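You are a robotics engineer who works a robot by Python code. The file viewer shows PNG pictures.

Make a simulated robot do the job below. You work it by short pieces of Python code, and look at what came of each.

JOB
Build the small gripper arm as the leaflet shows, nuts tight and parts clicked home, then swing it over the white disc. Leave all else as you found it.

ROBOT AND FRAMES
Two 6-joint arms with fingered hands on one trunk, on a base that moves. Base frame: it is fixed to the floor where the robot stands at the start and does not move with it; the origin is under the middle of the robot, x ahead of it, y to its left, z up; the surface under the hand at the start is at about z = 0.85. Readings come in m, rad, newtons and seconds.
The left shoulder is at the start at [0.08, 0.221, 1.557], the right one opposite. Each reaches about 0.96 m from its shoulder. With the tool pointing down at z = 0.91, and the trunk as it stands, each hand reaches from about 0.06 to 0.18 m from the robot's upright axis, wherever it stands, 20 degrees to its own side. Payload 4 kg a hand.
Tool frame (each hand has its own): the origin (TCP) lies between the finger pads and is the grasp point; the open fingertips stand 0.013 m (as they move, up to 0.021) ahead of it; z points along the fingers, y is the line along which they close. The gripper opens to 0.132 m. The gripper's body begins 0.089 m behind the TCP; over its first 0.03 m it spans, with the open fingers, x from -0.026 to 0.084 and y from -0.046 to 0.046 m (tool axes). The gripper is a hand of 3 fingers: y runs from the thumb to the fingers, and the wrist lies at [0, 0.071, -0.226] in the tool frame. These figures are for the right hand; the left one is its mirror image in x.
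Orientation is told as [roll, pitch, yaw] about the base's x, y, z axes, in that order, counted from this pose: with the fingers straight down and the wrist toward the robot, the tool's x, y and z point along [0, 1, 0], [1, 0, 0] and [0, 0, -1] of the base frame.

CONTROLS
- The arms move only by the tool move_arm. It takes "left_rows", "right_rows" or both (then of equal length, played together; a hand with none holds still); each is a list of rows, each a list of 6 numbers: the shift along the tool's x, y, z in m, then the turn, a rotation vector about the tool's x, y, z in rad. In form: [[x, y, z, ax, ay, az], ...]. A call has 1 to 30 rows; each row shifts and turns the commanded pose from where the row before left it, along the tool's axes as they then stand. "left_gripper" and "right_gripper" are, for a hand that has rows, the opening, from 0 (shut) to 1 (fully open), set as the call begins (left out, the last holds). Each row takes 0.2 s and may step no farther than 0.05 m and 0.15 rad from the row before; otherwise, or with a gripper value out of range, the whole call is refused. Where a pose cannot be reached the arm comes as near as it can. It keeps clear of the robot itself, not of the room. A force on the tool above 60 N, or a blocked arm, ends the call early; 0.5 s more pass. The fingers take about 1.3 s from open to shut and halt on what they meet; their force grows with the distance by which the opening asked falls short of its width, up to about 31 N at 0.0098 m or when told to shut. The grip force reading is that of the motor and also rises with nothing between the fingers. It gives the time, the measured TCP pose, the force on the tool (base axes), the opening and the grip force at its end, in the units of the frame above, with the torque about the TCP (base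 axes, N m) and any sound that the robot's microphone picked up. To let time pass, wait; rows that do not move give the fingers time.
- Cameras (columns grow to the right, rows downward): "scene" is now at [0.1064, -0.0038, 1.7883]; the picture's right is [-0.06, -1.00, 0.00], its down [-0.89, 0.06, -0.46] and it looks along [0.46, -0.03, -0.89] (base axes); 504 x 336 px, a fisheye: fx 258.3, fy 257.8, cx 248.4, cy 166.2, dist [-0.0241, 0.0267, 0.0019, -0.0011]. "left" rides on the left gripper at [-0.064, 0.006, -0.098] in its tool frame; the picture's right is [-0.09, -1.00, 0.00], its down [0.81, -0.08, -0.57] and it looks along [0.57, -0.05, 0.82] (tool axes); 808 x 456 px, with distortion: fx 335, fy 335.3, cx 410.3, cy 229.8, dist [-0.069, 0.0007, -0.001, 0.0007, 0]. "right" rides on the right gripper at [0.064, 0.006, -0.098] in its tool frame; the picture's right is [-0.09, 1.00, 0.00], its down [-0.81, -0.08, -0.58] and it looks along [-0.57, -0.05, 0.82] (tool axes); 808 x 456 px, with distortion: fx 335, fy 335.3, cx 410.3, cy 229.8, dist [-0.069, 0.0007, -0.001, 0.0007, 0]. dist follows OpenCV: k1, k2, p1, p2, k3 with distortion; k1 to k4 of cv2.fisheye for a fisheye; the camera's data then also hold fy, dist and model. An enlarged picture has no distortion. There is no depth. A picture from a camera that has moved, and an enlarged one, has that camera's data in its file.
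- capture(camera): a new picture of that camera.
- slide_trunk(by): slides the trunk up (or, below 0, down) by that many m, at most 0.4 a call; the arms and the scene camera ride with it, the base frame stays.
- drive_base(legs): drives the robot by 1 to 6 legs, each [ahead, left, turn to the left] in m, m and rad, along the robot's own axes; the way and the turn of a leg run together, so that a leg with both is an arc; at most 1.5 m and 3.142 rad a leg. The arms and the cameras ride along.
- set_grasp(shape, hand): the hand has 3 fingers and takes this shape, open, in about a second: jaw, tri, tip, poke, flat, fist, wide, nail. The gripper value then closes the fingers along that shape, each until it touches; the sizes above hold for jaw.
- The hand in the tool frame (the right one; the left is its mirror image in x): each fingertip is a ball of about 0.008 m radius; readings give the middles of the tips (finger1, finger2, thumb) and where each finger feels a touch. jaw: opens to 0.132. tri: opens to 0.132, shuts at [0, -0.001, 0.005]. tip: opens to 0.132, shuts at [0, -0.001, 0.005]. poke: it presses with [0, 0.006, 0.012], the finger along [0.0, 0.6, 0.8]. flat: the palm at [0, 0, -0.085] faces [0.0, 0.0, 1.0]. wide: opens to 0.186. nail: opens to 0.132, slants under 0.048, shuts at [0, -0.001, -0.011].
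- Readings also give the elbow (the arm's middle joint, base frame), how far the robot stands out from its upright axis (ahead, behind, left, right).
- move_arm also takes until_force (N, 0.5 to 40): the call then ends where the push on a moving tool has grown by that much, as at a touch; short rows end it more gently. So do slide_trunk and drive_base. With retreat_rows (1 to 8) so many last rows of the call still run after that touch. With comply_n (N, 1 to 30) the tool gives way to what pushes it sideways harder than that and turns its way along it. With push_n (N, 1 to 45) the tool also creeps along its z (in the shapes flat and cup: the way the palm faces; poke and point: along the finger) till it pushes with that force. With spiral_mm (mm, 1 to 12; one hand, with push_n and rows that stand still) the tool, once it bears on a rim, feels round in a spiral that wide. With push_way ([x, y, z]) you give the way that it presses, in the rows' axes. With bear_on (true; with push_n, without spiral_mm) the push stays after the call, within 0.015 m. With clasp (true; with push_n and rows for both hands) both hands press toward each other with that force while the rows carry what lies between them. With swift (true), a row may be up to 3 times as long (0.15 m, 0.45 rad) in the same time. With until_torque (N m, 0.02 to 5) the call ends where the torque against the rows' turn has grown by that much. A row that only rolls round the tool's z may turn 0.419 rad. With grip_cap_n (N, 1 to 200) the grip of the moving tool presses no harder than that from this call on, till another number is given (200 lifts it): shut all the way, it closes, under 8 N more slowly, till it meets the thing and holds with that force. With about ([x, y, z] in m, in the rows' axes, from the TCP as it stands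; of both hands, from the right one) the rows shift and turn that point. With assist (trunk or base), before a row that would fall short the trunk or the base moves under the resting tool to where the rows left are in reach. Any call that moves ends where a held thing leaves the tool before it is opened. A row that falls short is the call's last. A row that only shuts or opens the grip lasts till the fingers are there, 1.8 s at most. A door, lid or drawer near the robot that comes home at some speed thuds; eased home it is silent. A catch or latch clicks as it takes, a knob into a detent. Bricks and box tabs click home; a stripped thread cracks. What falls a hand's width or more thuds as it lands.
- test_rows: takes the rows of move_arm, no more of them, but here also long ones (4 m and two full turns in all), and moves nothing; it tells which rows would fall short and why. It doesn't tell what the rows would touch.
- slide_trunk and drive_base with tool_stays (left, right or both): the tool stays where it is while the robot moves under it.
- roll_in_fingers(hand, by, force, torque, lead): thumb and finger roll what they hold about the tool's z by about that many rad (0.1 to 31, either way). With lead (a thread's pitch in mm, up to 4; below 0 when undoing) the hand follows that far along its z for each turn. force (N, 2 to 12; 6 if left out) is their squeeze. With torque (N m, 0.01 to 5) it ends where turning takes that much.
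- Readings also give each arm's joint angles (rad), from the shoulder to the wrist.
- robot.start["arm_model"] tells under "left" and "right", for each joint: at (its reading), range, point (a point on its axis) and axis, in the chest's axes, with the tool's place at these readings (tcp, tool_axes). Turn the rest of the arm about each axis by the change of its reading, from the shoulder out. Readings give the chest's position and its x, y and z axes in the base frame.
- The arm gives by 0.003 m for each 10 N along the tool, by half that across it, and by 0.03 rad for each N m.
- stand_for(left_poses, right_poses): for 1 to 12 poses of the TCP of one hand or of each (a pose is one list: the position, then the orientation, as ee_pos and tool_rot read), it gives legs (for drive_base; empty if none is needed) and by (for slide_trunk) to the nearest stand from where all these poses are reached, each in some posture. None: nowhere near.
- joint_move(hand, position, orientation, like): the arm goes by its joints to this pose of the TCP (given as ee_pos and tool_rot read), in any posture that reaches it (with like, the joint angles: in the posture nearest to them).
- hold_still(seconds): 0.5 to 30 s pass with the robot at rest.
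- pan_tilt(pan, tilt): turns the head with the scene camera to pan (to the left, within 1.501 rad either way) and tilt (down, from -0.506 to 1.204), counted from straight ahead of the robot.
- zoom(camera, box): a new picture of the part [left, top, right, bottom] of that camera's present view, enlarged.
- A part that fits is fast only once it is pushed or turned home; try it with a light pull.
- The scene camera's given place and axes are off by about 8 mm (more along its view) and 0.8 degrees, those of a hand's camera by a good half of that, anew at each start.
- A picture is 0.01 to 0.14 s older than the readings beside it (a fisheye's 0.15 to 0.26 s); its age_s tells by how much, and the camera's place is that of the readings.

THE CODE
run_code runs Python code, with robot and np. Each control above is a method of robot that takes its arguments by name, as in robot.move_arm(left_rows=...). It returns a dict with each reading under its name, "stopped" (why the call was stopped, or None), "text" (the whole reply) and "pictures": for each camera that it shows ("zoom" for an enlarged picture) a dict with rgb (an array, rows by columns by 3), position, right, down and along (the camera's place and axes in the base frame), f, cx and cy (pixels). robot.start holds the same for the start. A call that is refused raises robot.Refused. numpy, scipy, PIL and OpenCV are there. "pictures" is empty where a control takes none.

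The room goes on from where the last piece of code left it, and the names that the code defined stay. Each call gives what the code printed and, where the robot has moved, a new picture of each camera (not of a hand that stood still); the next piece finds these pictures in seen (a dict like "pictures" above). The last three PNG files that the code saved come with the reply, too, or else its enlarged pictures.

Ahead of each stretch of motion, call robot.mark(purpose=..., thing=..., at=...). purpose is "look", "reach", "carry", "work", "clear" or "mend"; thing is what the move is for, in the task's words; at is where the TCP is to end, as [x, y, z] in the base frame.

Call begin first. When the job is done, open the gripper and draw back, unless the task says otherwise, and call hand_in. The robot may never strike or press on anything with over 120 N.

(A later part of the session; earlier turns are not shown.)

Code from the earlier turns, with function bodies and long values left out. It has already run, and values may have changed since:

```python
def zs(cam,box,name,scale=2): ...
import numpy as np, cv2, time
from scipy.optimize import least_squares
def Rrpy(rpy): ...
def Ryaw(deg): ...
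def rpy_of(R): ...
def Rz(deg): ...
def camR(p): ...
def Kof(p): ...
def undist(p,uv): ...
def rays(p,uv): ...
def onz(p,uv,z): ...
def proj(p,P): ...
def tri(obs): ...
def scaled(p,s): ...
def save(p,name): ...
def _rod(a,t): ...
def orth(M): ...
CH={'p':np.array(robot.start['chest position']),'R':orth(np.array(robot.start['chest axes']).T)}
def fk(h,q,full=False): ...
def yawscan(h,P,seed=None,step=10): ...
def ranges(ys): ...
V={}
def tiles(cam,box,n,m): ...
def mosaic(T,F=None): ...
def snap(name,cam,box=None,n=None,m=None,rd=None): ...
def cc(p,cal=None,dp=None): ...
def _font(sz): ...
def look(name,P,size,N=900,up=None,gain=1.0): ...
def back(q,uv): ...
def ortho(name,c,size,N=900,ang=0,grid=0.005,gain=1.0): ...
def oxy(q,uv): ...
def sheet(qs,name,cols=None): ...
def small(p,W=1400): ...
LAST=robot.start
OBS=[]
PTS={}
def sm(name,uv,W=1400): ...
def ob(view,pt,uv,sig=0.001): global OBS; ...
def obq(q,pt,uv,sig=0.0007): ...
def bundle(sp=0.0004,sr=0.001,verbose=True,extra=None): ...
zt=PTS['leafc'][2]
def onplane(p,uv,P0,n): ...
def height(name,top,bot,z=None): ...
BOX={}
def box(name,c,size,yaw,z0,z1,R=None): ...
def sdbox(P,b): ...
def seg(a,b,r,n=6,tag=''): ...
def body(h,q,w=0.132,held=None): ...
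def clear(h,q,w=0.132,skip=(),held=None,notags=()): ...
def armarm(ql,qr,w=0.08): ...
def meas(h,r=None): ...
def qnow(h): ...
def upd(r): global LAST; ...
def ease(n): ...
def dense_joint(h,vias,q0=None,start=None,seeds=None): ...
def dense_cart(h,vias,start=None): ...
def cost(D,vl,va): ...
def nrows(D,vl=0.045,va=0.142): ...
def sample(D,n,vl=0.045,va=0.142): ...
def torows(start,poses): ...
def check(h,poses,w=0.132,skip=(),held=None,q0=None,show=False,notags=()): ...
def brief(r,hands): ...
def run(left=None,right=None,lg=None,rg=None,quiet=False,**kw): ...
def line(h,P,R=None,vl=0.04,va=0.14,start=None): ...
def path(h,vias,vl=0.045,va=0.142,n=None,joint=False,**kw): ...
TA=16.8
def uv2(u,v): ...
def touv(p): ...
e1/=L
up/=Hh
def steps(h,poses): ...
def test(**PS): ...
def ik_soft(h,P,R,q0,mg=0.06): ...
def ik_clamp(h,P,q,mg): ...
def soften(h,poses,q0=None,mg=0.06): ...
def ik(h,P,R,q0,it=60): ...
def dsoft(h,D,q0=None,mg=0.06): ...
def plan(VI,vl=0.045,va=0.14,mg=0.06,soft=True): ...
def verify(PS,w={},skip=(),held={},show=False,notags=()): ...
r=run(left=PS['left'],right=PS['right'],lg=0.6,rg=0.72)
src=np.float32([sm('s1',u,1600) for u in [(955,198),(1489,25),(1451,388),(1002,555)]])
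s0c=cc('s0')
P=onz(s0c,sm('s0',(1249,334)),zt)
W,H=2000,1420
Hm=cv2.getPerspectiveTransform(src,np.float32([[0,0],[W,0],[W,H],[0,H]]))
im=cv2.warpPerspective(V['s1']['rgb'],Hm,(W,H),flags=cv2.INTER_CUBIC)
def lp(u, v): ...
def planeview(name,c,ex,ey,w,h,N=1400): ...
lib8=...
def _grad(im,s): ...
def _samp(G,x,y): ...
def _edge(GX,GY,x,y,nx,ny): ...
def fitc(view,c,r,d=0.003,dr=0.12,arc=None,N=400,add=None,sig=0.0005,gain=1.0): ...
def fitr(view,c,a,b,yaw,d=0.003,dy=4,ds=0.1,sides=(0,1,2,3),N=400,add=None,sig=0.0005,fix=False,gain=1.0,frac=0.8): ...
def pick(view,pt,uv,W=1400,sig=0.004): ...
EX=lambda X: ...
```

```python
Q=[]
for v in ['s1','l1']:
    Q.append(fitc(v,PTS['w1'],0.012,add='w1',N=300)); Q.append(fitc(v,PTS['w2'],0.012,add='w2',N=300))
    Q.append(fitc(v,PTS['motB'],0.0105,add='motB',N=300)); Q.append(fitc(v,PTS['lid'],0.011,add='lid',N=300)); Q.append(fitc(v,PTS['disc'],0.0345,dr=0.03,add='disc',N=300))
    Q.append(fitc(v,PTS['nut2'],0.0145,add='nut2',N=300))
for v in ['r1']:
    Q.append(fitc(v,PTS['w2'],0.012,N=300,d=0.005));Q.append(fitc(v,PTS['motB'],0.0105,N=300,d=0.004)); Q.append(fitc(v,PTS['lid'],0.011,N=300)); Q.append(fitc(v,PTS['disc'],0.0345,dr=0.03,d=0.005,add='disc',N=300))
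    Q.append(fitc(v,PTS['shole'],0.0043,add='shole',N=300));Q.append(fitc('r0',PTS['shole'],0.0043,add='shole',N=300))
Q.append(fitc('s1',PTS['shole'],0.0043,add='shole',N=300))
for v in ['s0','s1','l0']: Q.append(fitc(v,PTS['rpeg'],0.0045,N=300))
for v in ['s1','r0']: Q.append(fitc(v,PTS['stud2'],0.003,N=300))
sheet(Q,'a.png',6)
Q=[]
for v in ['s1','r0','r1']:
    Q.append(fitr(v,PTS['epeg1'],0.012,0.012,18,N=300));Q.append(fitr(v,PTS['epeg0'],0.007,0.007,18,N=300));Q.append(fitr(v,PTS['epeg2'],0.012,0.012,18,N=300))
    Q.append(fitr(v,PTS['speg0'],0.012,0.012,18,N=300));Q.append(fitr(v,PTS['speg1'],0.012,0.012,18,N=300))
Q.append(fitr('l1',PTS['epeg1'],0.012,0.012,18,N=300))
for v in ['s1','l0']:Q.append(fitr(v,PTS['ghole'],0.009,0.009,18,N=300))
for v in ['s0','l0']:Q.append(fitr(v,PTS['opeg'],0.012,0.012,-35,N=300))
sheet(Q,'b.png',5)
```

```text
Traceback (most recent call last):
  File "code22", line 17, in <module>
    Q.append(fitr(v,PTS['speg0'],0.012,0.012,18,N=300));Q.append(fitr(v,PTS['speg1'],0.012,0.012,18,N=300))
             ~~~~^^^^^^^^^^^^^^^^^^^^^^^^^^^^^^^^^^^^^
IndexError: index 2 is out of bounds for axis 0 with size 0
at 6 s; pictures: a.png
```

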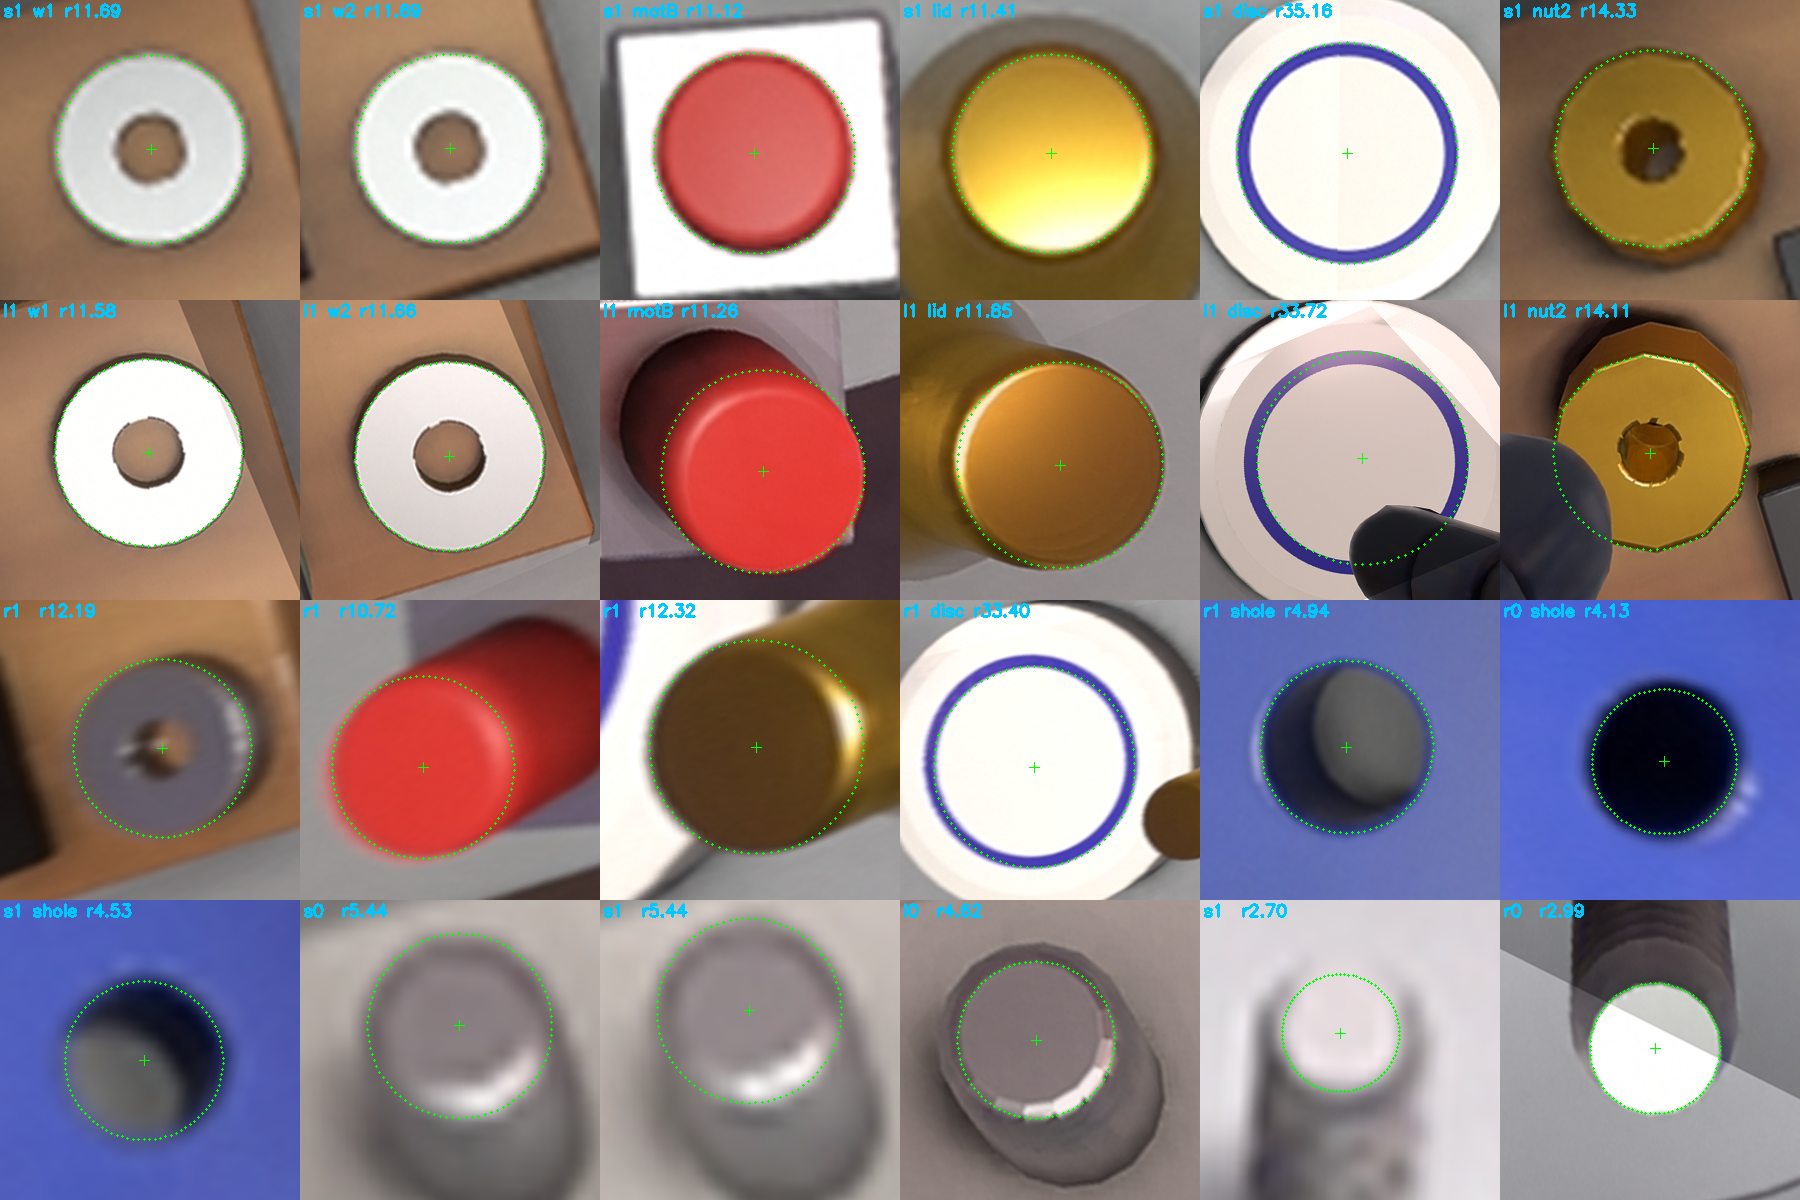

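```python
Q=[]
for v in ['s1','r0','r1']:
    for n,a in [('epeg1',0.012),('epeg0',0.007),('epeg2',0.012),('speg0',0.012),('speg1',0.012)]:
        try: Q.append(fitr(v,PTS[n],a,a,18,N=300,d=0.002))
        except Exception as e: Q.append(np.zeros((300,300,3),np.uint8))
Q.append(fitr('l1',PTS['epeg1'],0.012,0.012,18,N=300))
for v in ['s1','l0']:Q.append(fitr(v,PTS['ghole'],0.009,0.009,18,N=300))
for v in ['s0','l0']:Q.append(fitr(v,PTS['opeg'],0.012,0.012,-35,N=300))
for v in ['s0','s1','l1','r1']:Q.append(fitc(v,PTS['disc'],0.0353,dr=0.01,d=0.005,add='disc',N=300))
sheet(Q,'b.png',5)
```

```text
at 6 s; pictures: b.png
```

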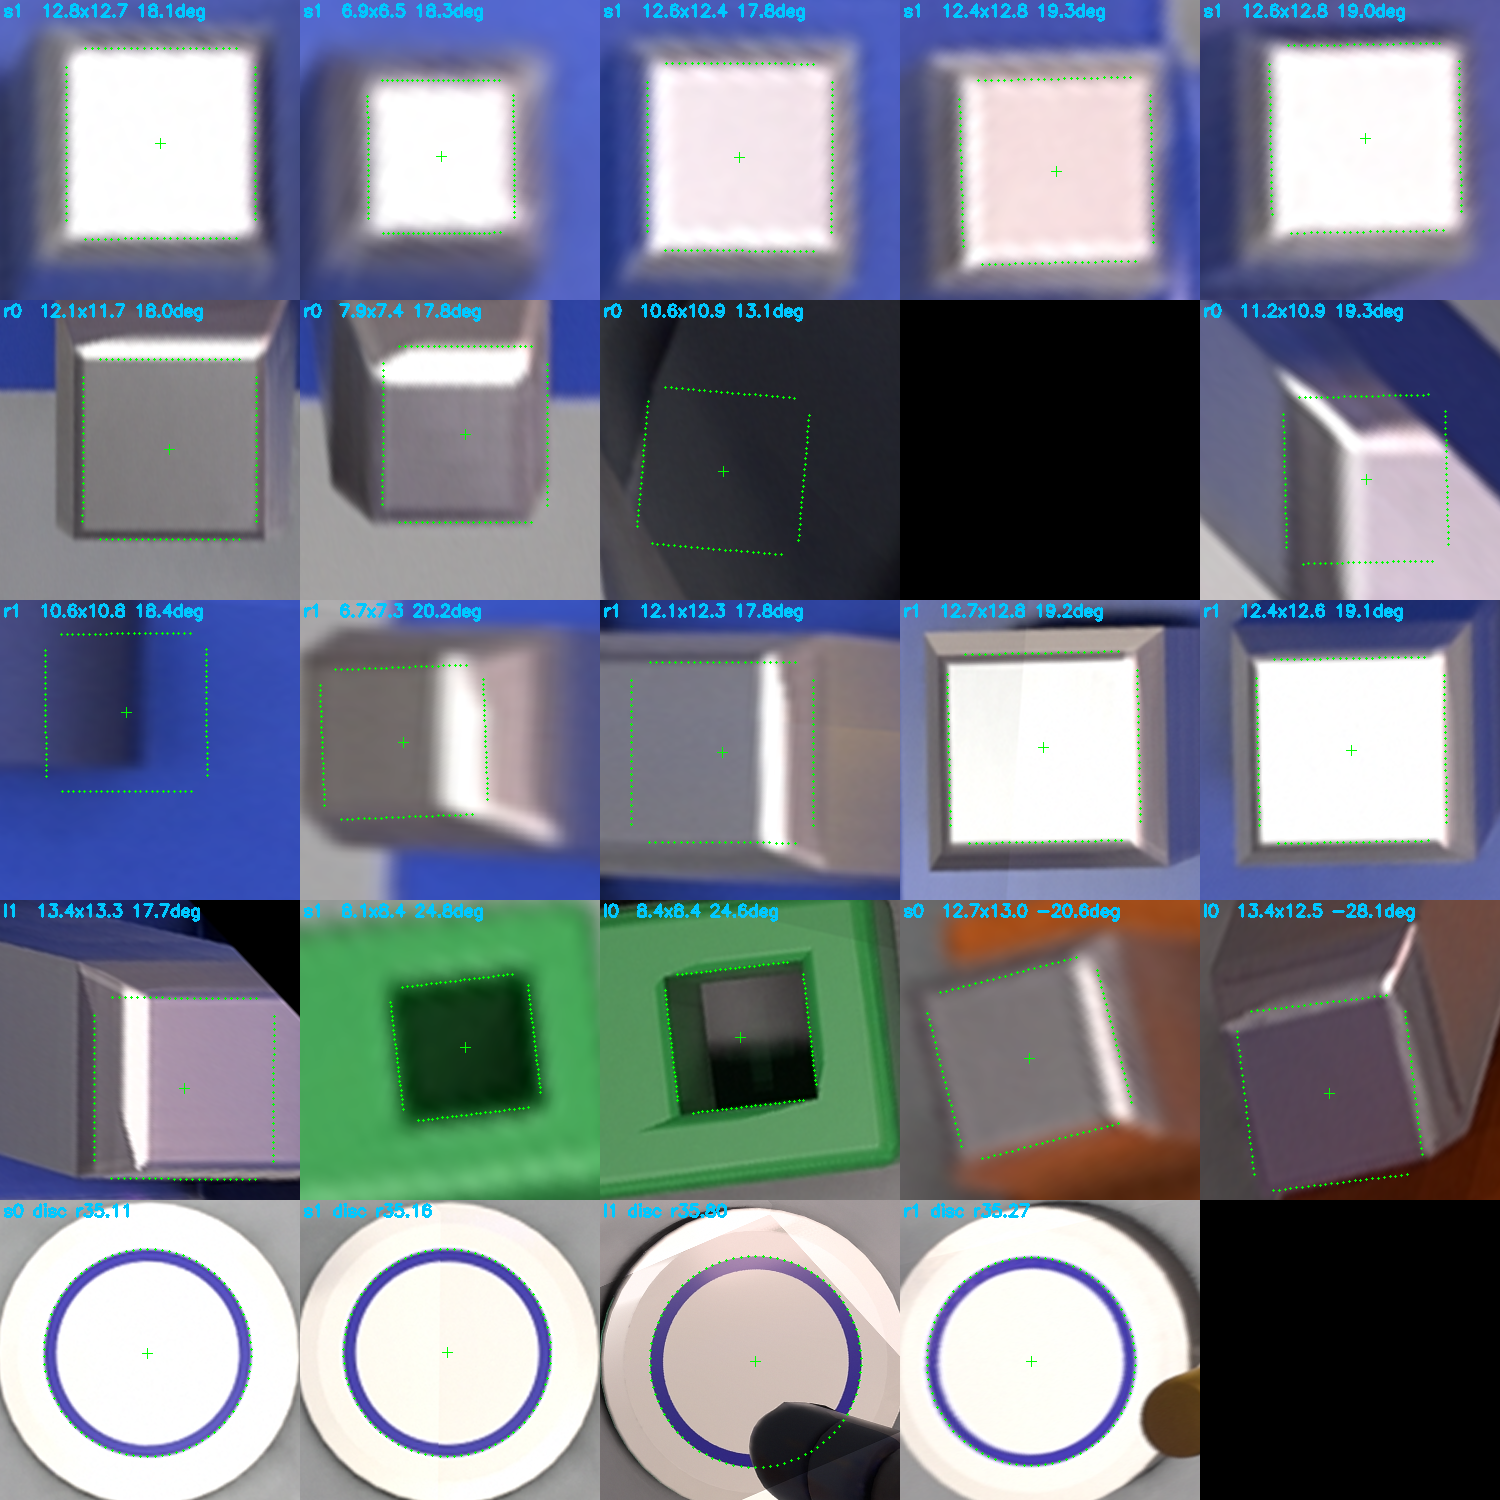

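```python
for i,n in enumerate(['epeg1','epeg0','epeg2','speg0','speg1']): obq(Q[i],n,Q[i]['uv'],0.0003)
obq(Q[5],'epeg1',(170,143),0.0012);obq(Q[6],'epeg0',(157,148),0.0012);obq(Q[11],'epeg0',(72,140),0.001);obq(Q[12],'epeg2',(79,147),0.001)
obq(Q[13],'speg0',Q[13]['uv']);obq(Q[14],'speg1',Q[14]['uv']);obq(Q[15],'epeg1',(228,181),0.0012)
obq(Q[16],'ghole',Q[16]['uv'],0.0004);obq(Q[17],'ghole',Q[17]['uv'],0.001);obq(Q[18],'opeg',(128,160),0.0005);obq(Q[19],'opeg',(130,195),0.0015)
def rm(v,n):
    global OBS
    OBS=[o for o in OBS if not(o[0]==v and o[1]==n)]
for v,n in [('r0','speg1'),('l0','nut1'),('s0','ghole'),('s0','rpeg'),('s0','epeg1'),('s0','epeg0'),('s0','stud2'),('s0','w1'),('s0','w2'),('s0','motB'),('s0','nut1'),('r1','motB'),('r1','lid'),('l1','motB'),('r1','w2')]: rm(v,n)
for v in ['s1','r0']: fitc(v,PTS['stud2'],0.003,add='stud2',sig=0.0007)
fitc('l0',PTS['rpeg'],0.0045,add='rpeg',sig=0.001)
fitc('s0',PTS['w1'],0.0117,add='w1',sig=0.0003);fitc('s0',PTS['w2'],0.0117,add='w2',sig=0.0003);fitr('s0',PTS['epeg1'],0.0126,0.0126,18,add='epeg1',sig=0.0003,d=0.002)
bundle(extra=EX);
for k,h in [('l0','left'),('r0','right'),('l1','left'),('r1','right')]:
    P,R=meas(h,V[k]['rd']);print(k,(R.T@(V[k]['position']-P)*1000).round(1),(R.T@camR(V[k])).T.ravel().round(4))
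```

```text
scene [-10.5  -3.9  -9.2  -4.7  -1.8 -16.7] +- [4.2 4.  2.3 4.1 4.  3.8]
left [-0.3 -1.5 -3.8 -1.7 -3.7  3.3] +- [4.5 3.8 3.8 1.4 2.2 2.6]
right [ 4.1 -5.7 -3.4 -0.2  2.   0.4] +- [2.3 3.1 3.2 1.  1.9 2.6]
l0 [ 0.1  0.  -0.1  0.  -0.   0.1] {'colb': 0.54, 'ghole': 0.03, 'opeg': 0.13, 'rpeg': 0.01}
l1 [ 0.2  0.   0.2  0.   0.  -0.1] {'nut1': 0.18, 'w1': 0.02, 'w2': 0.0, 'lid': 0.02, 'nut2': 0.01, 'disc': 0.01, 'epeg1': 0.12}
r0 [-0.3  0.2  0.7 -0.  -0.   0.4] {'leafc': 0.45, 'shole': 0.11, 'epeg1': 0.21, 'epeg0': 0.33, 'stud2': 0.0}
r1 [-0.4 -0.1 -0.7 -0.   0.  -0.4] {'leafc': 1.42, 'stud2': 1.55, 'shole': 0.05, 'disc': 0.06, 'epeg0': 0.43, 'epeg2': 0.24, 'speg0': 0.03, 'speg1': 0.07}
s0 [-0.   0.1 -0.1  0.   0.  -0.1] {'colb': 0.76, 'leafc': 1.01, 'disc': 0.14, 'opeg': 0.12, 'w1': 0.09, 'w2': 0.04, 'epeg1': 0.13}
s1 [ 0.  -0.   0.2 -0.   0.   0.1] {'leafc': 0.14, 'rpeg': 0.28, 'nut1': 0.45, 'w1': 0.19, 'w2': 0.04, 'lid': 0.24, 'nut2': 0.31, 'shole': 0.36, 'disc': 0.09, 'epeg1': 0.03, 'epeg0': 0.16, 'epeg2': 0.18, 'speg0': 0.2, 'speg1': 0.25, 'ghole': 0.12, 'stud2': 0.33}
colb [0.5756 0.3538 0.8512] [1.4 2.2 3.5]
leafc [ 0.514  -0.1785  0.8514] [0.8 0.9 3.4]
stud2 [ 0.5148 -0.0317  0.9139] [0.6 0.7 3.2]
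rpeg [0.7327 0.2157 0.8629] [ 4.4  3.1 10.1]
nut1 [0.2722 0.2924 0.868 ] [1.9 1.6 4. ]
w1 [0.3107 0.195  0.8558] [1.2 1.  3.3]
w2 [0.2718 0.1813 0.8558] [1.3 1.  3.2]
lid [ 0.3315 -0.0015  0.874 ] [0.9 0.9 3.2]
nut2 [0.2927 0.2302 0.8703] [1.4 1.  3.3]
shole [ 0.4503 -0.3043  0.8544] [0.6 0.6 3.2]
disc [0.3366 0.0854 0.8528] [1.  0.9 3.2]
epeg1 [ 0.4064 -0.0715  0.8766] [0.6 0.6 3.2]
epeg0 [ 0.4201 -0.1134  0.9207] [0.6 0.6 3.1]
epeg2 [ 0.4339 -0.1546  0.8765] [0.6 0.5 3.2]
speg0 [ 0.4701 -0.3609  0.9382] [0.6 0.7 3.2]
speg1 [ 0.4172 -0.3794  0.8723] [0.8 0.8 3.3]
ghole [0.6451 0.1894 0.864 ] [1.2 1.4 4.5]
opeg [0.4614 0.4113 0.8744] [1.2 2.  3.6]
l0 [-62.8   5.  -97.5] [-0.0937 -0.9956  0.0006  0.8137 -0.0769 -0.5761  0.5736 -0.0535  0.8174]
r0 [ 65.1   7.1 -96.1] [-0.0976  0.9952  0.0001 -0.8137 -0.0798 -0.5758 -0.573  -0.0563  0.8176]
l1 [-65.2   6.7 -98.9] [-0.0911 -0.9958 -0.0014  0.8153 -0.0737 -0.5743  0.5718 -0.0535  0.8187]
r1 [ 62.7   5.  -96.3] [-0.0924  0.9957 -0.0033 -0.8143 -0.0775 -0.5752 -0.573  -0.0505  0.818 ]
at 6 s; pictures: none, as the robot has not moved
```

```python
zt=0.849
c=PTS['speg0'].copy()
ex=Rz(19.3)@[1,0,0];ez=np.array([0,0,1.])
# side face of the drum seen from the first right view
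q0=planeview('r0',np.array([c[0],c[1],0.89])+Rz(109.3)@[0.023,0,0],-ex,ez,0.1,0.1,700)
sheet([ortho('r1',[c[0],c[1],0.920],0.1,700,ang=19.3),q0,ortho('s1',[c[0],c[1],0.8544],0.18,700,ang=19.3,grid=0.01),ortho('s1',[0.57,-0.012,0.9139],0.18,700,ang=18,grid=0.01)],'a.png',2)
sheet([ortho('s1',[0.59,0.38,zt],0.12,700,ang=5),look('s1',[0.59,0.38,0.92],0.16,700),look('r1',[0.5,-0.0,0.89],0.14,700,up=[0,0,1]),look('l1',[0.29,0.22,0.86],0.1,700,up=[0,0,1])],'b.png',2)
q=fitc('s1',onz(cc('s1'),sm('s1',(762,398),1600),0.9139),0.003);print(q['c'],q['r']);save(q,'c.png')
st1=q['c'];st2=PTS['stud2'];print(np.linalg.norm(st1-st2),np.degrees(np.arctan2(*(st1-st2)[1::-1])),(st1+st2)/2)
print(tri([(cc('s1'),sm('s1',(249,405),1600)),(cc('l0'),sm('l0',(826,707)))]))
```

```text
[0.6298 0.004  0.9139] 0.0028833348454901887
0.12043145001691731 17.252661814526167 [ 0.5723 -0.0139  0.9139]
(array([0.5912, 0.3618, 0.9992]), array([0.0001, 0.0001]))
at 6 s; pictures: a.png, b.png, c.png
```

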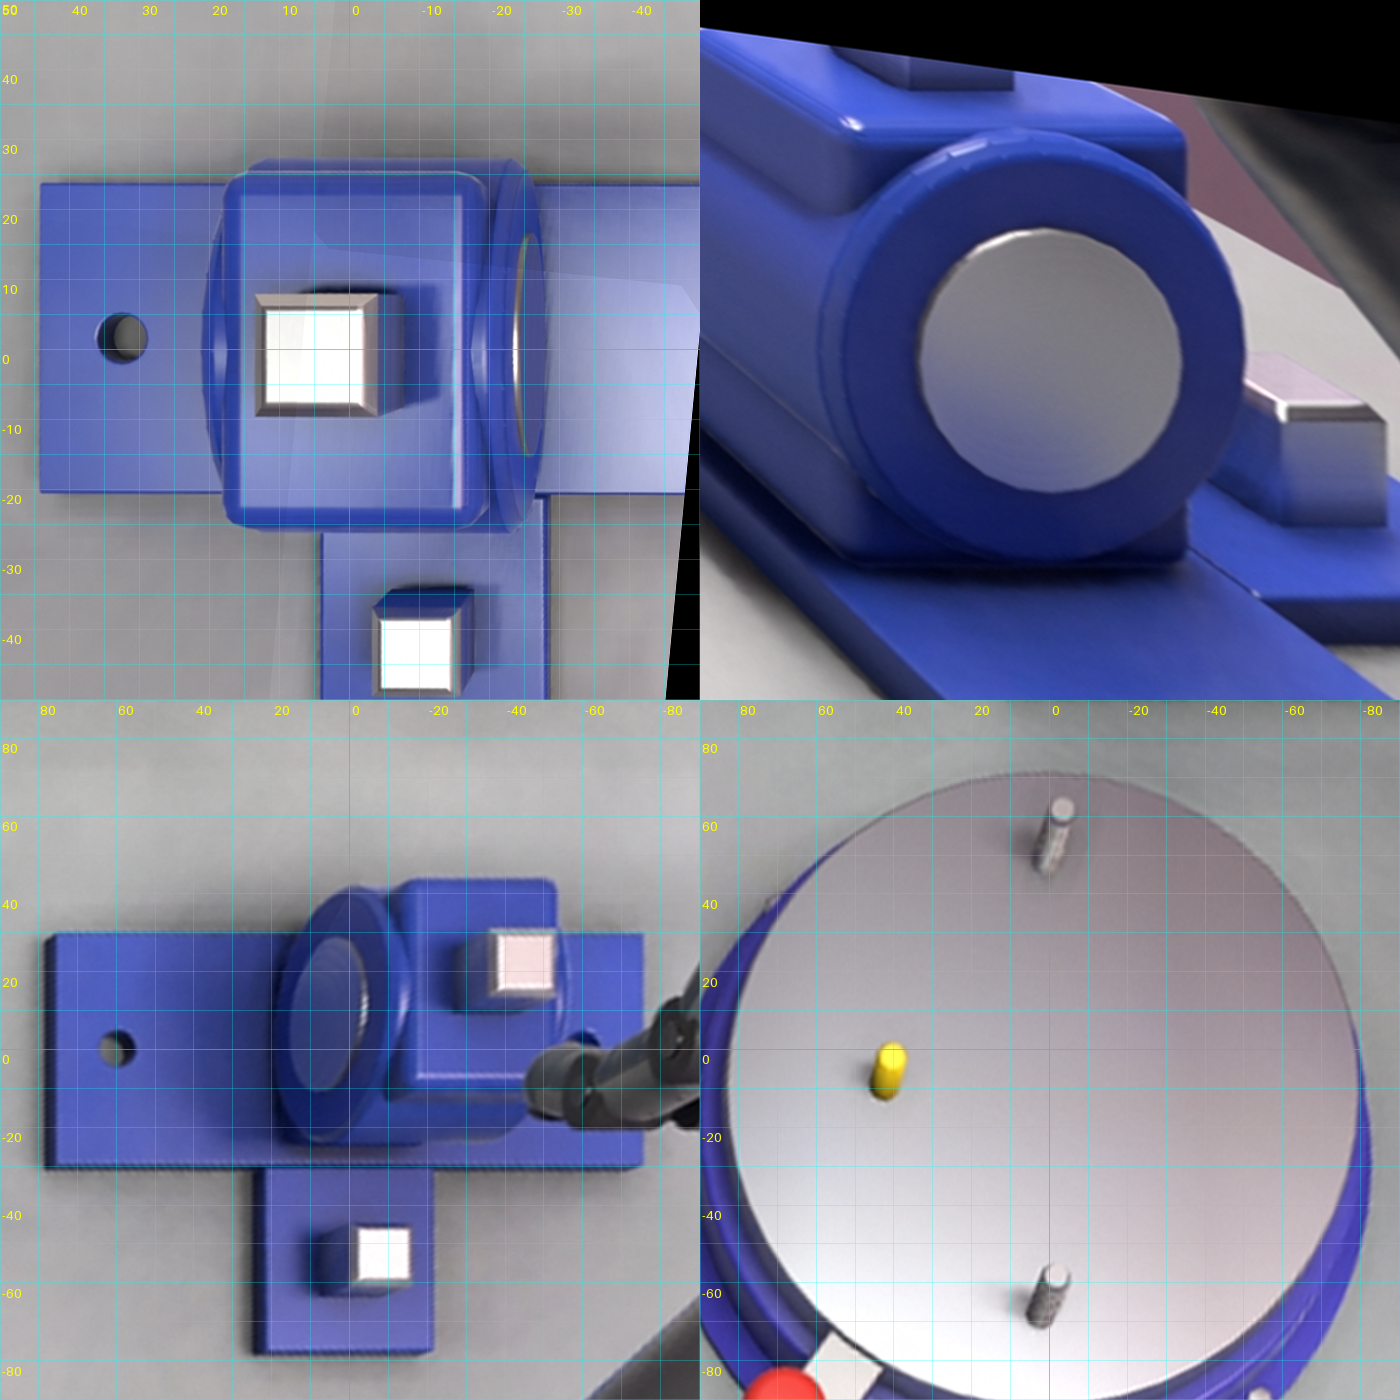

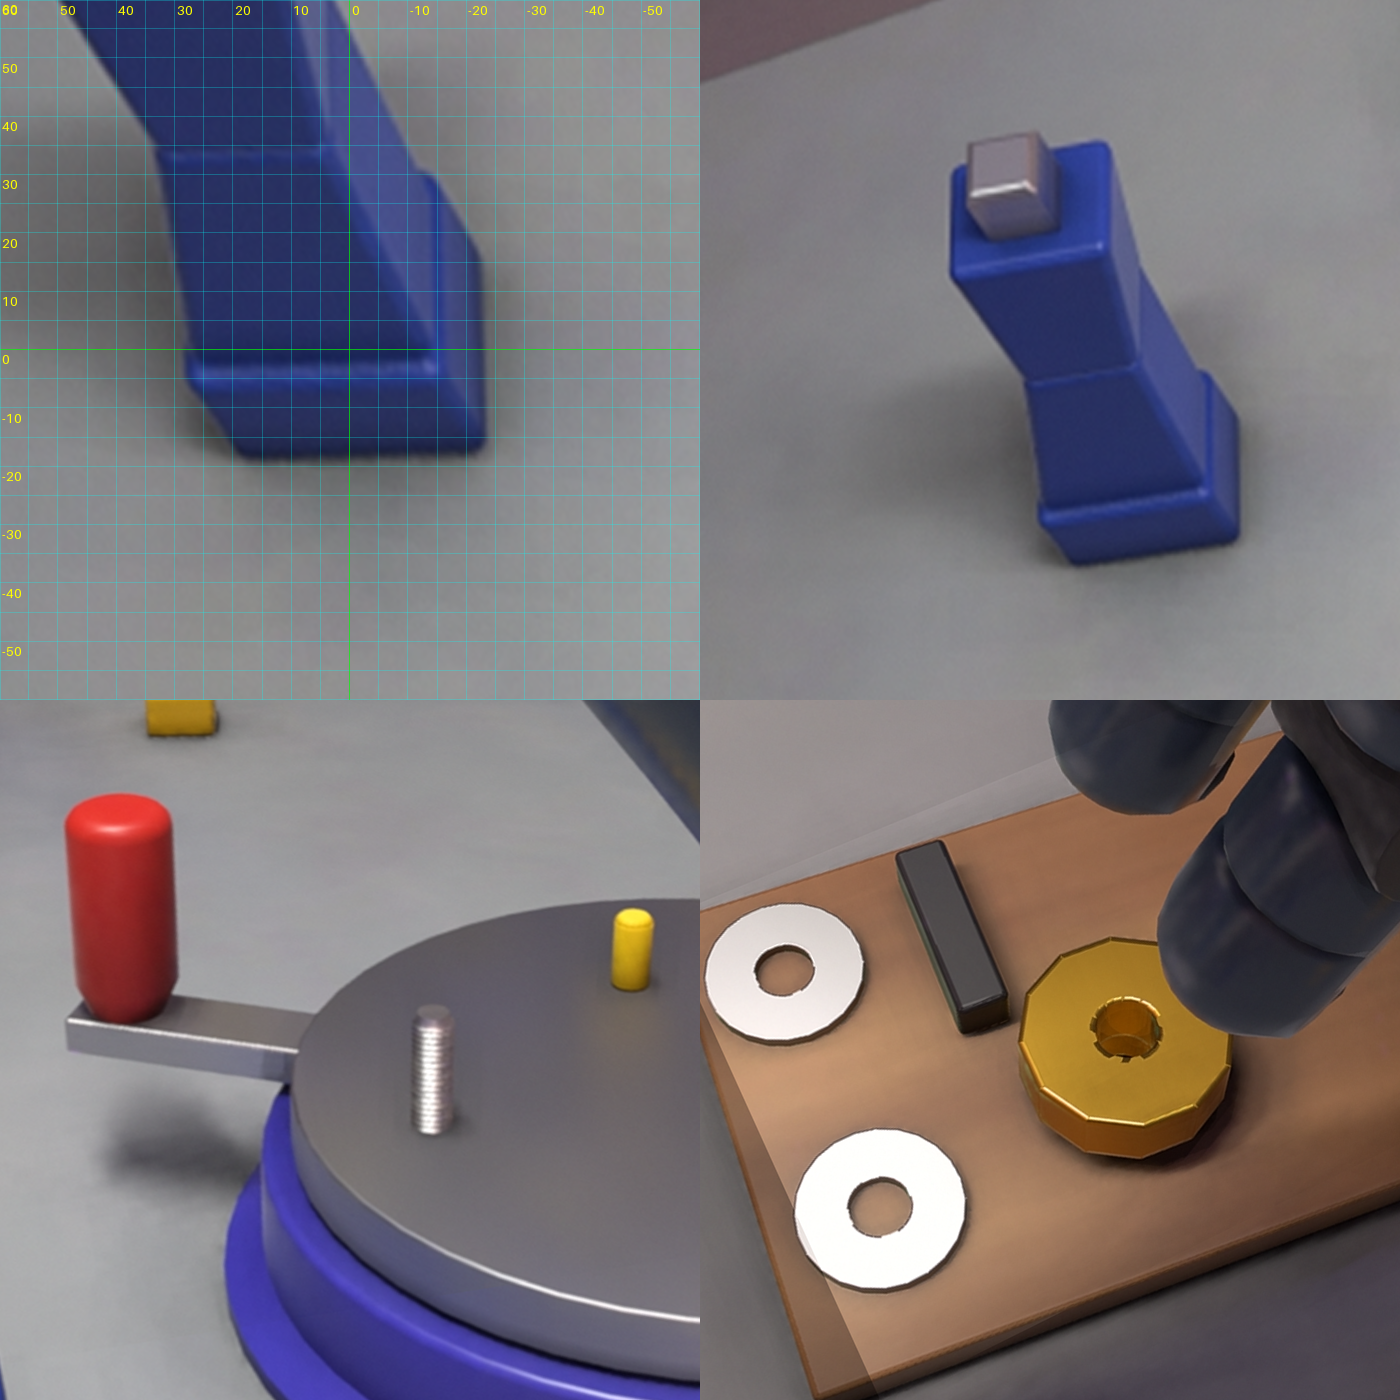

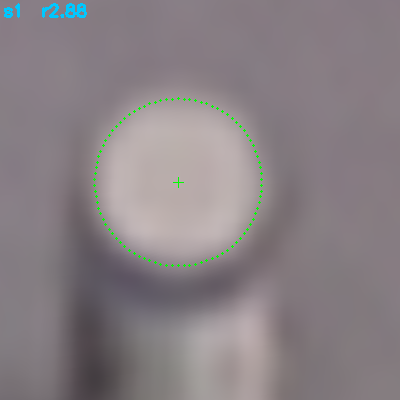

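```python
l1=cc('l1')
for uv in [(589,732),(612,732),(680,732),(802,732),(848,730)]:
    d=rays(l1,sm('l1',uv))[0];o=l1['position'];print(uv,d,[(o+d*(x-o[0])/d[0]).round(3) for x in(0,-0.1,-0.15)])
AX=np.array([0.5723,-0.0139]);FR=107.25
def arm(f,s=0,z=0): # f to the front of the model, s to its left
    return np.r_[AX+(Rz(FR)@[f,s,0])[:2],z]
for n,uv,z in [('motA',(647,316),0.906),('fpeg',(872,296),0.875),('fthick',(752,325),0.885),('can',(695,213),0.905),('rhole',(629,262),0.864),('rtip',(567,297),0.864),('gblock',(418,340),0.884),('white',(1109,737),0.878)]:
    print(n,onz(cc('s1'),sm('s1',uv,1600),z))
print('yellow',onz(cc('s0'),sm('s0',(316,565)),0.878),'otop',onz(cc('s0'),sm('s0',(157,590)),0.897))
def stand(x,y,hd,z):
    CH['p']=np.array([x,y,z]);CH['R']=Rz(hd)
def solve(h,P,yaw,R=None):
    """best posture for a pose, by joint margin"""
    R=Ryaw(yaw) if R is None else R;best=None;hd=np.degrees(np.arctan2(CH['R'][1,0],CH['R'][0,0]))
    a=np.radians((yaw-hd+180)%360-180);sg=1 if h=='left' else -1
    for a_ in ([a] if abs(a)<2.3 else [a,a-np.sign(a)*2*np.pi]):
        q0=np.array([0,0.4,0,1.3,sg*0.7*np.sin(a_),-1.6+0.4*(1-np.cos(a_))*0.8,sg*np.clip(a_,-2.8,2.8)])
        q,ok,m=ik(h,np.array(P,float),R,q0)
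        m=min(m,q[3]-0.4) if ok else -9
        if best is None or m>best[1]:best=(q,m)
    return best
print(solve('left',[0.335,0.185,0.96],108),solve('right',[0.476,-0.343,1.01],-160.5))
```

```text
(589, 732) [-0.9362 -0.1527 -0.3166] [array([0.   , 0.149, 0.923]), array([-0.1  ,  0.133,  0.889]), array([-0.15 ,  0.125,  0.872])]
(612, 732) [-0.9283 -0.1905 -0.3193] [array([0.   , 0.133, 0.921]), array([-0.1  ,  0.112,  0.886]), array([-0.15 ,  0.102,  0.869])]
(680, 732) [-0.8959 -0.3031 -0.3247] [array([-0.   ,  0.081,  0.913]), array([-0.1  ,  0.047,  0.877]), array([-0.15 ,  0.03 ,  0.859])]
(802, 732) [-0.8057 -0.4964 -0.323 ] [array([ 0.   , -0.028,  0.898]), array([-0.1  , -0.089,  0.858]), array([-0.15 , -0.12 ,  0.838])]
(848, 730) [-0.7621 -0.5621 -0.3213] [array([ 0.   , -0.075,  0.89 ]), array([-0.1  , -0.149,  0.848]), array([-0.15 , -0.186,  0.827])]
motA [0.716  0.0932 0.906 ]
fpeg [ 0.7477 -0.0933  0.875 ]
fthick [0.717  0.0088 0.885 ]
can [0.8193 0.0528 0.905 ]
rhole [0.802  0.1131 0.864 ]
rtip [0.7681 0.1658 0.864 ]
gblock [0.7173 0.2834 0.884 ]
white [ 0.3569 -0.2327  0.878 ]
yellow [0.4483 0.2987 0.878 ] otop [0.4262 0.4215 0.897 ]
(array([ 0.1352, -0.3843,  0.    ,  2.0347,  0.6863, -1.5198,  1.7609]), np.float64(0.48731792131763285)) (array([ 0.4113, -0.0398,  0.    ,  1.8782,  0.4688, -1.3198,  2.3943]), np.float64(0.6076822592217379))
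at 6 s; pictures: none, as the robot has not moved
```

```python
def abox(name,f0,f1,w,z0,z1,s=0): box(name,arm((f0+f1)/2,s),(f1-f0,w),FR,z0,z1)
def stage(k):
    for n in [n for n in BOX if n.startswith('m_')]: del BOX[n]
    if k>=1: abox('m_sh',-0.031,0.031,0.048,0.887,0.977)
    if k>=2: abox('m_motA',-0.076,-0.036,0.04,0.887,0.952)
    if k>=3: abox('m_col',-0.035,0.021,0.033,0.959,1.108)
    if k>=4: abox('m_elp',-0.08,0.05,0.036,1.09,1.118);abox('m_el',-0.037,0.005,0.046,1.09,1.162)
    if k>=5: abox('m_fore',0.005,0.165,0.033,1.10,1.137);abox('m_motB',-0.077,-0.043,0.034,1.1,1.142)
    if k>=6: abox('m_wr',0.133,0.2,0.033,1.11,1.16)
    if k>=7: abox('m_body',0.168,0.285,0.046,1.118,1.154)
    if k>=8: abox('m_can',0.238,0.282,0.044,1.118,1.205)
TASK=[('shoulder place',0,arm(0,0,0.99),[-73],['m_sh']),('w1',1,(0.311,0.195,0.86),[107,-73,62,152],[]),('w2',1,(0.272,0.181,0.86),[107,-73,62,152],[]),('nut1',1,(0.272,0.292,0.866),[107,-73],[]),
('stud far',1,arm(0,-0.06,0.905),[107,-73],['m_sh','studs','turntable']),('stud near',1,arm(0,0.06,0.905),[107,-73],['m_sh','studs','turntable']),
('motA pick',1,(0.716,0.093,0.893),[45,135,-45,-135],['motorA']),('motA place',1,arm(-0.056,0,0.96),[17,197],['m_sh']),
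('col pick',2,(0.591,0.363,0.965),[6,96,186,-84],['column']),('col place',2,arm(-0.016,0,1.09),[17,107,197,-73],[]),
('elbow pick',3,(0.42,-0.113,0.895),[108,-72],['elbow']),('elbow place',3,arm(-0.016,0,1.16),[107,-73],['m_col']),
('fore pick',4,(0.714,0.015,0.873),[18,198],['forearm','turntable']),('fore place',4,arm(0.033,0,1.15),[17,197],['m_el','m_elp']),
('motB pick',4,(0.239,0.061,0.875),[4,94,184,-86],['motorB']),('motB place',4,arm(-0.06,0,1.15),[17,197],['m_el','m_elp']),
('wrist pick',5,(0.426,0.4215,0.875),[68,158,-112,-22],['wrist']),('wrist place',5,arm(0.15,0,1.16),[17,107,197,-73],['m_fore']),
('body pick',6,(0.717,0.283,0.872),[18,198],['body']),('body place',6,arm(0.185,0,1.165),[17,197],['m_wr','m_fore']),
('green pick',7,(0.643,0.195,0.862),[25,205],[]),('red pick',7,(0.8,0.117,0.862),[30,210],['can']),('jaw place',7,arm(0.22,0,1.16),[17,197],['m_body','m_wr']),
('can pick',7,(0.819,0.053,0.89),[17,62,107,152,197,-118,-73,-28],['can']),('can place',7,arm(0.26,0,1.19),[107,152,197,-118,-73],['m_body']),
('lid pick',8,(0.3315,-0.0015,0.868),[107,152,197,-118,-73],['lid']),('white pick',8,(0.357,-0.233,0.865),[40,130,-50,-140],['white']),('yellow pick',8,(0.448,0.299,0.865),[0,90,180,-90],['yellow'])]
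KEEP=dict(BOX)
def survey(x,y,hd,zs=(1.575,1.48,1.38)):
    gone={0:['shoulder'],2:['motorA'],3:['column'],4:['elbow'],5:['forearm','motorB'],6:['wrist'],7:['body']}
    print('STAND',x,y,hd)
    for name,k,P,yaws,skip in TASK:
        stage(k);sk=skip+['table']+[n for j,g in gone.items() if j<=k for n in g];out=[]
        for h in['left','right']:
            for yw in yaws:
                ok=[]
                for z in zs:
                    stand(x,y,hd,z);q,m=solve(h,P,yw)
                    if m>0.03:
                        c=clear(h,q,0.05,sk,notags=('tip',))
                        if c[0]>0.012:ok.append('HML'[zs.index(z)])
                        else:ok.append('x')
                if ok:out.append('%s%d:%s'%(h[0].upper(),yw,''.join(ok)))
        print('  %-14s'%name,' '.join(out))
    upd(LAST);stage(0)
survey(0.003,0,0);survey(0.13,0.0,10);survey(0.13,0.06,0)
s1=cc('s0');print('leg',onz(s1,sm('s0',(453,972)),0),onz(s1,sm('s0',(425,982)),0),'base',onz(s1,sm('s0',(700,880)),0.22),onz(s1,sm('s0',(493,1020)),0.22))
```

```text
STAND 0.003 0 0
  shoulder place L-73:H R-73:HM
  w1             L107:HML L-73:H L62:H L152:HML R-73:HML R152:HML
  w2             L107:HML L-73:H L62:HM L152:HML R107:H R-73:HML R62:H R152:HML
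  nut1           L107:HM L-73:HM R-73:HML
  stud far       L107:HML R107:ML R-73:ML
  stud near      L107:xxx L-73:H R107:xx R-73:HML
  motA pick      L135:ML L-135:ML R-135:L
  motA place     L197:HML
  col pick       L6:H L96:HM L186:HM L-84:HML
  col place      L107:HML L197:HML R107:H R-73:H
  elbow pick     L108:HML L-72:H R108:HM R-72:HM
  elbow place    L107:HML R-73:H
  fore pick      L198:x
  fore place     L197:HM
  motB pick      L4:H L94:HML L184:HML R4:H R184:HML R-86:HML
  motB place     L197:HML
  wrist pick     L68:H L158:HML L-112:HML L-22:H
  wrist place    L107:H L197:HM R197:HML R-73:HM
  body pick      L198:ML
  body place     L197:HM R197:HML
  green pick     L205:xxx R205:x
  red pick       
  jaw place      L197:HM R197:HML
  can pick       
  can place      L152:H L197:H L-118:H R152:HM R197:HML R-118:HML R-73:HML
  lid pick       L107:HML L152:HML L197:HML L-118:HM L-73:H R107:H R152:HML R197:HML R-118:HML R-73:HML
  white pick     L40:HML L-140:ML R40:H R130:HML R-50:H R-140:HML
  yellow pick    L90:HM L180:HML L-90:xxx R180:ML R-90:xx
STAND 0.13 0.0 10
  shoulder place R-73:HM
  w1             L107:HML L-73:H L62:HM L152:HML R107:H R-73:HML R62:H R152:HM
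  w2             L107:HML L-73:H L62:HM L152:HML R107:H R-73:HML R62:H R152:HM
  nut1           L107:HM L-73:HML R-73:HML
  stud far       L107:HML R107:HM R-73:HML
  stud near      L107:xxx L-73:H R107:x R-73:HML
  motA pick      L45:M L135:HML L-135:HML R135:HML R-45:ML R-135:HML
  motA place     L17:x L197:HML
  col pick       L96:H L186:HML L-84:HM R186:ML R-84:ML
  col place      L107:HML L197:HM R197:H R-73:H
  elbow pick     L108:HML R108:HM R-72:HM
  elbow place    L107:HM
  fore pick      L198:xx R198:xx
  fore place     L197:HM R197:HM
  motB pick      L4:H L94:HML L184:HML R4:HM R184:HM
  motB place     L197:HM
  wrist pick     L158:HML L-112:HML L-22:H R-22:L
  wrist place    L107:H L197:HM R197:HM R-73:H
  body pick      L198:HML R198:x
  body place     L197:HM R197:HM
  green pick     L205:xxx R205:xxx
  red pick       L210:xx
  jaw place      L197:HM R197:HM
  can pick       L107:x L152:xx L197:x L-118:x R107:x R152:xx R197:x R-118:xx R-73:x
  can place      L152:H L197:H R197:HM R-73:HM
  lid pick       L107:HML L152:HML L197:HML L-118:H R107:H R152:HM R197:HML R-73:HML
  white pick     L40:HML L-140:HM R40:H R130:HML R-50:H R-140:HML
  yellow pick    L90:HM L180:HML L-90:xxx R0:x R180:HML R-90:xxx
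STAND 0.13 0.06 0
  shoulder place R-73:HM
  w1             L107:HML L-73:H L62:HML L152:HML R107:H R-73:HML R62:H R152:HM
  w2             L107:HML L-73:H L62:HML L152:HML R107:H R-73:HML R152:HM
  nut1           L107:HM L-73:HM R107:H R-73:HML
  stud far       L107:HML R107:HM R-73:HML
  stud near      L107:xxx R107:xx R-73:HM
  motA pick      L45:M L135:HML L-135:HML R135:ML R-45:ML R-135:HML
  motA place     L17:x L197:HML
  col pick       L96:H L-84:HM R186:ML R-84:HML
  col place      L107:HML L197:HM
  elbow pick     L108:HML L-72:H R108:HM R-72:HM
  elbow place    L107:HM
  fore pick      L198:xxx
  fore place     L197:HM
  motB pick      L4:HM L94:H L184:HM R4:HM R184:HML R-86:HML
  motB place     L197:HM
  wrist pick     L158:HML L-112:HML L-22:H R158:L R-22:L
  wrist place    L107:H L197:H R197:HM R-73:H
  body pick      L198:HML R198:x
  body place     L197:H R197:HM
  green pick     L25:x L205:xxx R205:xxx
  red pick       L210:xx
  jaw place      L197:H R197:HM
  can pick       L107:Mx L152:x L197:xx L-118:x R107:x R152:xx R-118:xx R-73:x
  can place      R197:HM R-73:H
  lid pick       L107:HM L152:HML L197:HML L-118:H R107:H R152:HML R197:HML R-118:HML R-73:HML
  white pick     L40:HML L-50:M L-140:M R40:H R130:HML R-140:HML
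  yellow pick    L90:HM L180:H L-90:xxx R0:x R90:M R180:HML R-90:xxx
leg [0.1547 0.3306 0.    ] [0.144  0.3697 0.    ] base [ 0.2386 -0.0232  0.22  ] [0.0922 0.2395 0.22  ]
at 6 s; pictures: none, as the robot has not moved
```

```python
HARD=[('fore',4,(0.714,0.015,0.875),[18],['forearm','turntable','motorA']),('body',6,(0.717,0.283,0.872),[18],['body']),('green',7,(0.643,0.195,0.862),[25,-65,115],['body']),('red',7,(0.8,0.117,0.862),[30,210],['can','motorA','body']),('can',7,(0.819,0.053,0.89),[17,62,107,152,197,-118,-73,-28],['can','motorA','forearm'])]
def standuv(us,vc,hd,z):
    # us: u of the point between the shoulders, vc: its v; hd: heading against the table's normal
    p=uv2(us,vc)-(Rz(TA+hd)@[0.0742,0,0])[:2];stand(p[0],p[1],TA+hd,z);return p
def besttrunk(name,k,P,yaws,skip,us,vc,hd,hands=('left','right')):
    stage(k);sk=skip+['table','shoulder','column','elbow','motorB'];out=[]
    for h in hands:
        for yw in yaws:
            b=None
            for z in np.arange(1.585,1.3,-0.02):
                standuv(us,vc,hd,z);q,m=solve(h,P,yw)
                if m>0.03:
                    c=clear(h,q,0.05,sk,notags=('tip',));b=(c[0],h[0].upper()+str(yw),round(z,3),c[1],c[2],round(m,2));break
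            if b:out.append(b)
    return sorted(out,reverse=True)[:3]
for us,vc,hd in [(0.22,-0.2,0),(0.26,-0.2,0),(0.29,-0.2,0),(0.26,-0.1,0),(0.26,-0.05,-15),(0.24,-0.1,-17),(0.26,0.1,0)]:
    print('STAND',us,vc,hd,standuv(us,vc,hd,1.5))
    for t in HARD: print('   ',t[0],[tuple(float(x) if isinstance(x,np.floating) else x for x in b) for b in besttrunk(*t,us,vc,hd)])
upd(LAST);stage(0)
```

```text
STAND 0.22 -0.2 0 [ 0.1974 -0.1493]
    fore [(0.0138, 'R18', 1.505, 'm_el', 'fore', 0.12), (0.0123, 'L18', 1.505, 'm_el', 'fore', 0.08)]
    body []
    green [(-0.0116, 'L25', 1.565, 'm_wr', 'fore', 0.18), (-0.0281, 'R-65', 1.505, 'm_el', 'fore', 0.06), (-0.0293, 'L-65', 1.585, 'm_wr', 'fore', 0.45)]
    red [(0.0183, 'L210', 1.565, 'm_wr', 'fore', 0.03), (-0.0315, 'R210', 1.485, 'm_el', 'fore', 0.2)]
    can [(0.0364, 'R-73', 1.485, 'leaflet', 'fore', 0.21), (0.0295, 'L152', 1.565, 'm_wr', 'fore', 0.13), (0.0276, 'R-118', 1.545, 'm_motB', 'fore', 0.21)]
STAND 0.26 -0.2 0 [ 0.2357 -0.1378]
    fore [(0.0249, 'L18', 1.565, 'can', 'finger', 0.1), (0.0208, 'R18', 1.545, 'm_el', 'fore', 0.15)]
    body [(0.0141, 'L18', 1.505, 'm_wr', 'elbow', 0.05)]
    green [(-0.0173, 'R-65', 1.545, 'm_el', 'fore', 0.06), (-0.0174, 'L25', 1.585, 'm_wr', 'fore', 0.14), (-0.0386, 'L-65', 1.585, 'm_wr', 'fore', 0.46)]
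    red [(0.0067, 'L210', 1.585, 'm_wr', 'fore', 0.26), (-0.0039, 'L30', 1.445, 'm_wr', 'elbow', 0.03), (-0.0043, 'R210', 1.545, 'm_el', 'fore', 0.04)]
    can [(0.0588, 'R-73', 1.545, 'leaflet', 'fore', 0.17), (0.0487, 'L107', 1.565, 'm_wr', 'fore', 0.07), (0.0481, 'R-28', 1.465, 'm_motB', 'elbow', 0.16)]
STAND 0.29 -0.2 0 [ 0.2644 -0.1291]
    fore [(0.0249, 'R18', 1.585, 'can', 'finger', 0.12), (0.0249, 'L18', 1.585, 'can', 'finger', 0.21)]
    body [(0.0359, 'L18', 1.545, 'm_wr', 'elbow', 0.13)]
    green [(-0.0171, 'R-65', 1.565, 'm_el', 'fore', 0.14), (-0.025, 'R115', 1.445, 'm_fore', 'fore', 0.11), (-0.0284, 'L25', 1.585, 'm_wr', 'fore', 0.08)]
    red [(0.0047, 'L30', 1.485, 'm_wr', 'elbow', 0.11), (-0.0047, 'R210', 1.565, 'm_el', 'fore', 0.16), (-0.0054, 'L210', 1.585, 'm_wr', 'fore', 0.46)]
    can [(0.0773, 'R-73', 1.585, 'leaflet', 'fore', 0.12), (0.0605, 'R-28', 1.505, 'm_motB', 'elbow', 0.21), (0.0411, 'L107', 1.585, 'm_wr', 'fore', 0.22)]
STAND 0.26 -0.1 0 [ 0.2068 -0.042 ]
    fore [(0.025, 'L18', 1.505, 'can', 'finger', 0.1), (0.0104, 'R18', 1.585, 'm_el', 'fore', 0.2)]
    body [(0.0417, 'L18', 1.505, 'm_wr', 'elbow', 0.06)]
    green [(-0.0045, 'R25', 1.485, 'm_fore', 'fore', 0.09), (-0.007, 'L25', 1.585, 'm_body', 'fore', 0.21), (-0.0134, 'R-65', 1.585, 'm_el', 'fore', 0.3)]
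    red [(-0.0078, 'R210', 1.585, 'm_el', 'fore', 0.16), (-0.0134, 'L210', 1.545, 'm_wr', 'fore', 0.24)]
    can [(0.0455, 'R-73', 1.565, 'm_motB', 'fore', 0.23), (0.0446, 'R-28', 1.505, 'm_el', 'elbow', 0.13), (0.0249, 'R17', 1.465, 'm_el', 'elbow', 0.03)]
STAND 0.26 -0.05 -15 [0.1892 0.025 ]
    fore [(0.0249, 'L18', 1.525, 'can', 'finger', 0.2), (0.0037, 'R18', 1.545, 'm_el', 'fore', 0.06)]
    body [(0.0789, 'L18', 1.565, 'm_wr', 'elbow', 0.16)]
    green [(-0.0082, 'R25', 1.465, 'm_wr', 'fore', 0.07), (-0.0097, 'R-65', 1.565, 'm_fore', 'fore', 0.24), (-0.0218, 'L25', 1.585, 'm_body', 'fore', 0.15)]
    red [(0.0149, 'L210', 1.585, 'm_wr', 'fore', 0.12), (-0.0196, 'L30', 1.445, 'm_wr', 'elbow', 0.12)]
    can [(0.0601, 'L107', 1.565, 'm_wr', 'fore', 0.06), (0.043, 'L197', 1.585, 'm_wr', 'fore', 0.06), (0.0276, 'L152', 1.585, 'm_wr', 'fore', 0.21)]
STAND 0.24 -0.1 -17 [ 0.1845 -0.0261]
    fore [(0.0249, 'L18', 1.565, 'can', 'finger', 0.04)]
    body [(0.068, 'L18', 1.565, 'm_wr', 'elbow', 0.13)]
    green [(-0.0105, 'R-65', 1.525, 'm_fore', 'fore', 0.12), (-0.0264, 'L25', 1.585, 'm_body', 'fore', 0.11), (-0.0418, 'L-65', 1.585, 'm_wr', 'fore', 0.32)]
    red [(-0.0036, 'L210', 1.585, 'm_wr', 'fore', 0.29), (-0.0075, 'L30', 1.465, 'm_wr', 'elbow', 0.13)]
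    can [(0.0376, 'L107', 1.565, 'm_wr', 'fore', 0.22), (0.0313, 'L62', 1.505, 'm_wr', 'elbow', 0.09), (0.0308, 'L-118', 1.545, 'm_el', 'fore', 0.17)]
STAND 0.26 0.1 0 [0.149  0.1494]
    fore [(-0.0025, 'R18', 1.585, 'm_el', 'fore', 0.14)]
    body []
    green [(-0.0034, 'R25', 1.585, 'm_wr', 'fore', 0.2), (-0.0094, 'L25', 1.505, 'm_body', 'fore', 0.18), (-0.0101, 'L115', 1.585, 'm_body', 'fore', 0.43)]
    red [(0.0261, 'R30', 1.465, 'm_el', 'elbow', 0.04), (-0.0056, 'R210', 1.585, 'm_fore', 'fore', 0.34), (-0.049, 'L210', 1.365, 'm_body', 'fore', 0.13)]
    can [(0.0615, 'R107', 1.585, 'm_el', 'fore', 0.07), (0.041, 'R-73', 1.565, 'm_el', 'fore', 0.06), (0.0359, 'R-28', 1.505, 'm_el', 'elbow', 0.05)]
at 6 s; pictures: none, as the robot has not moved
```

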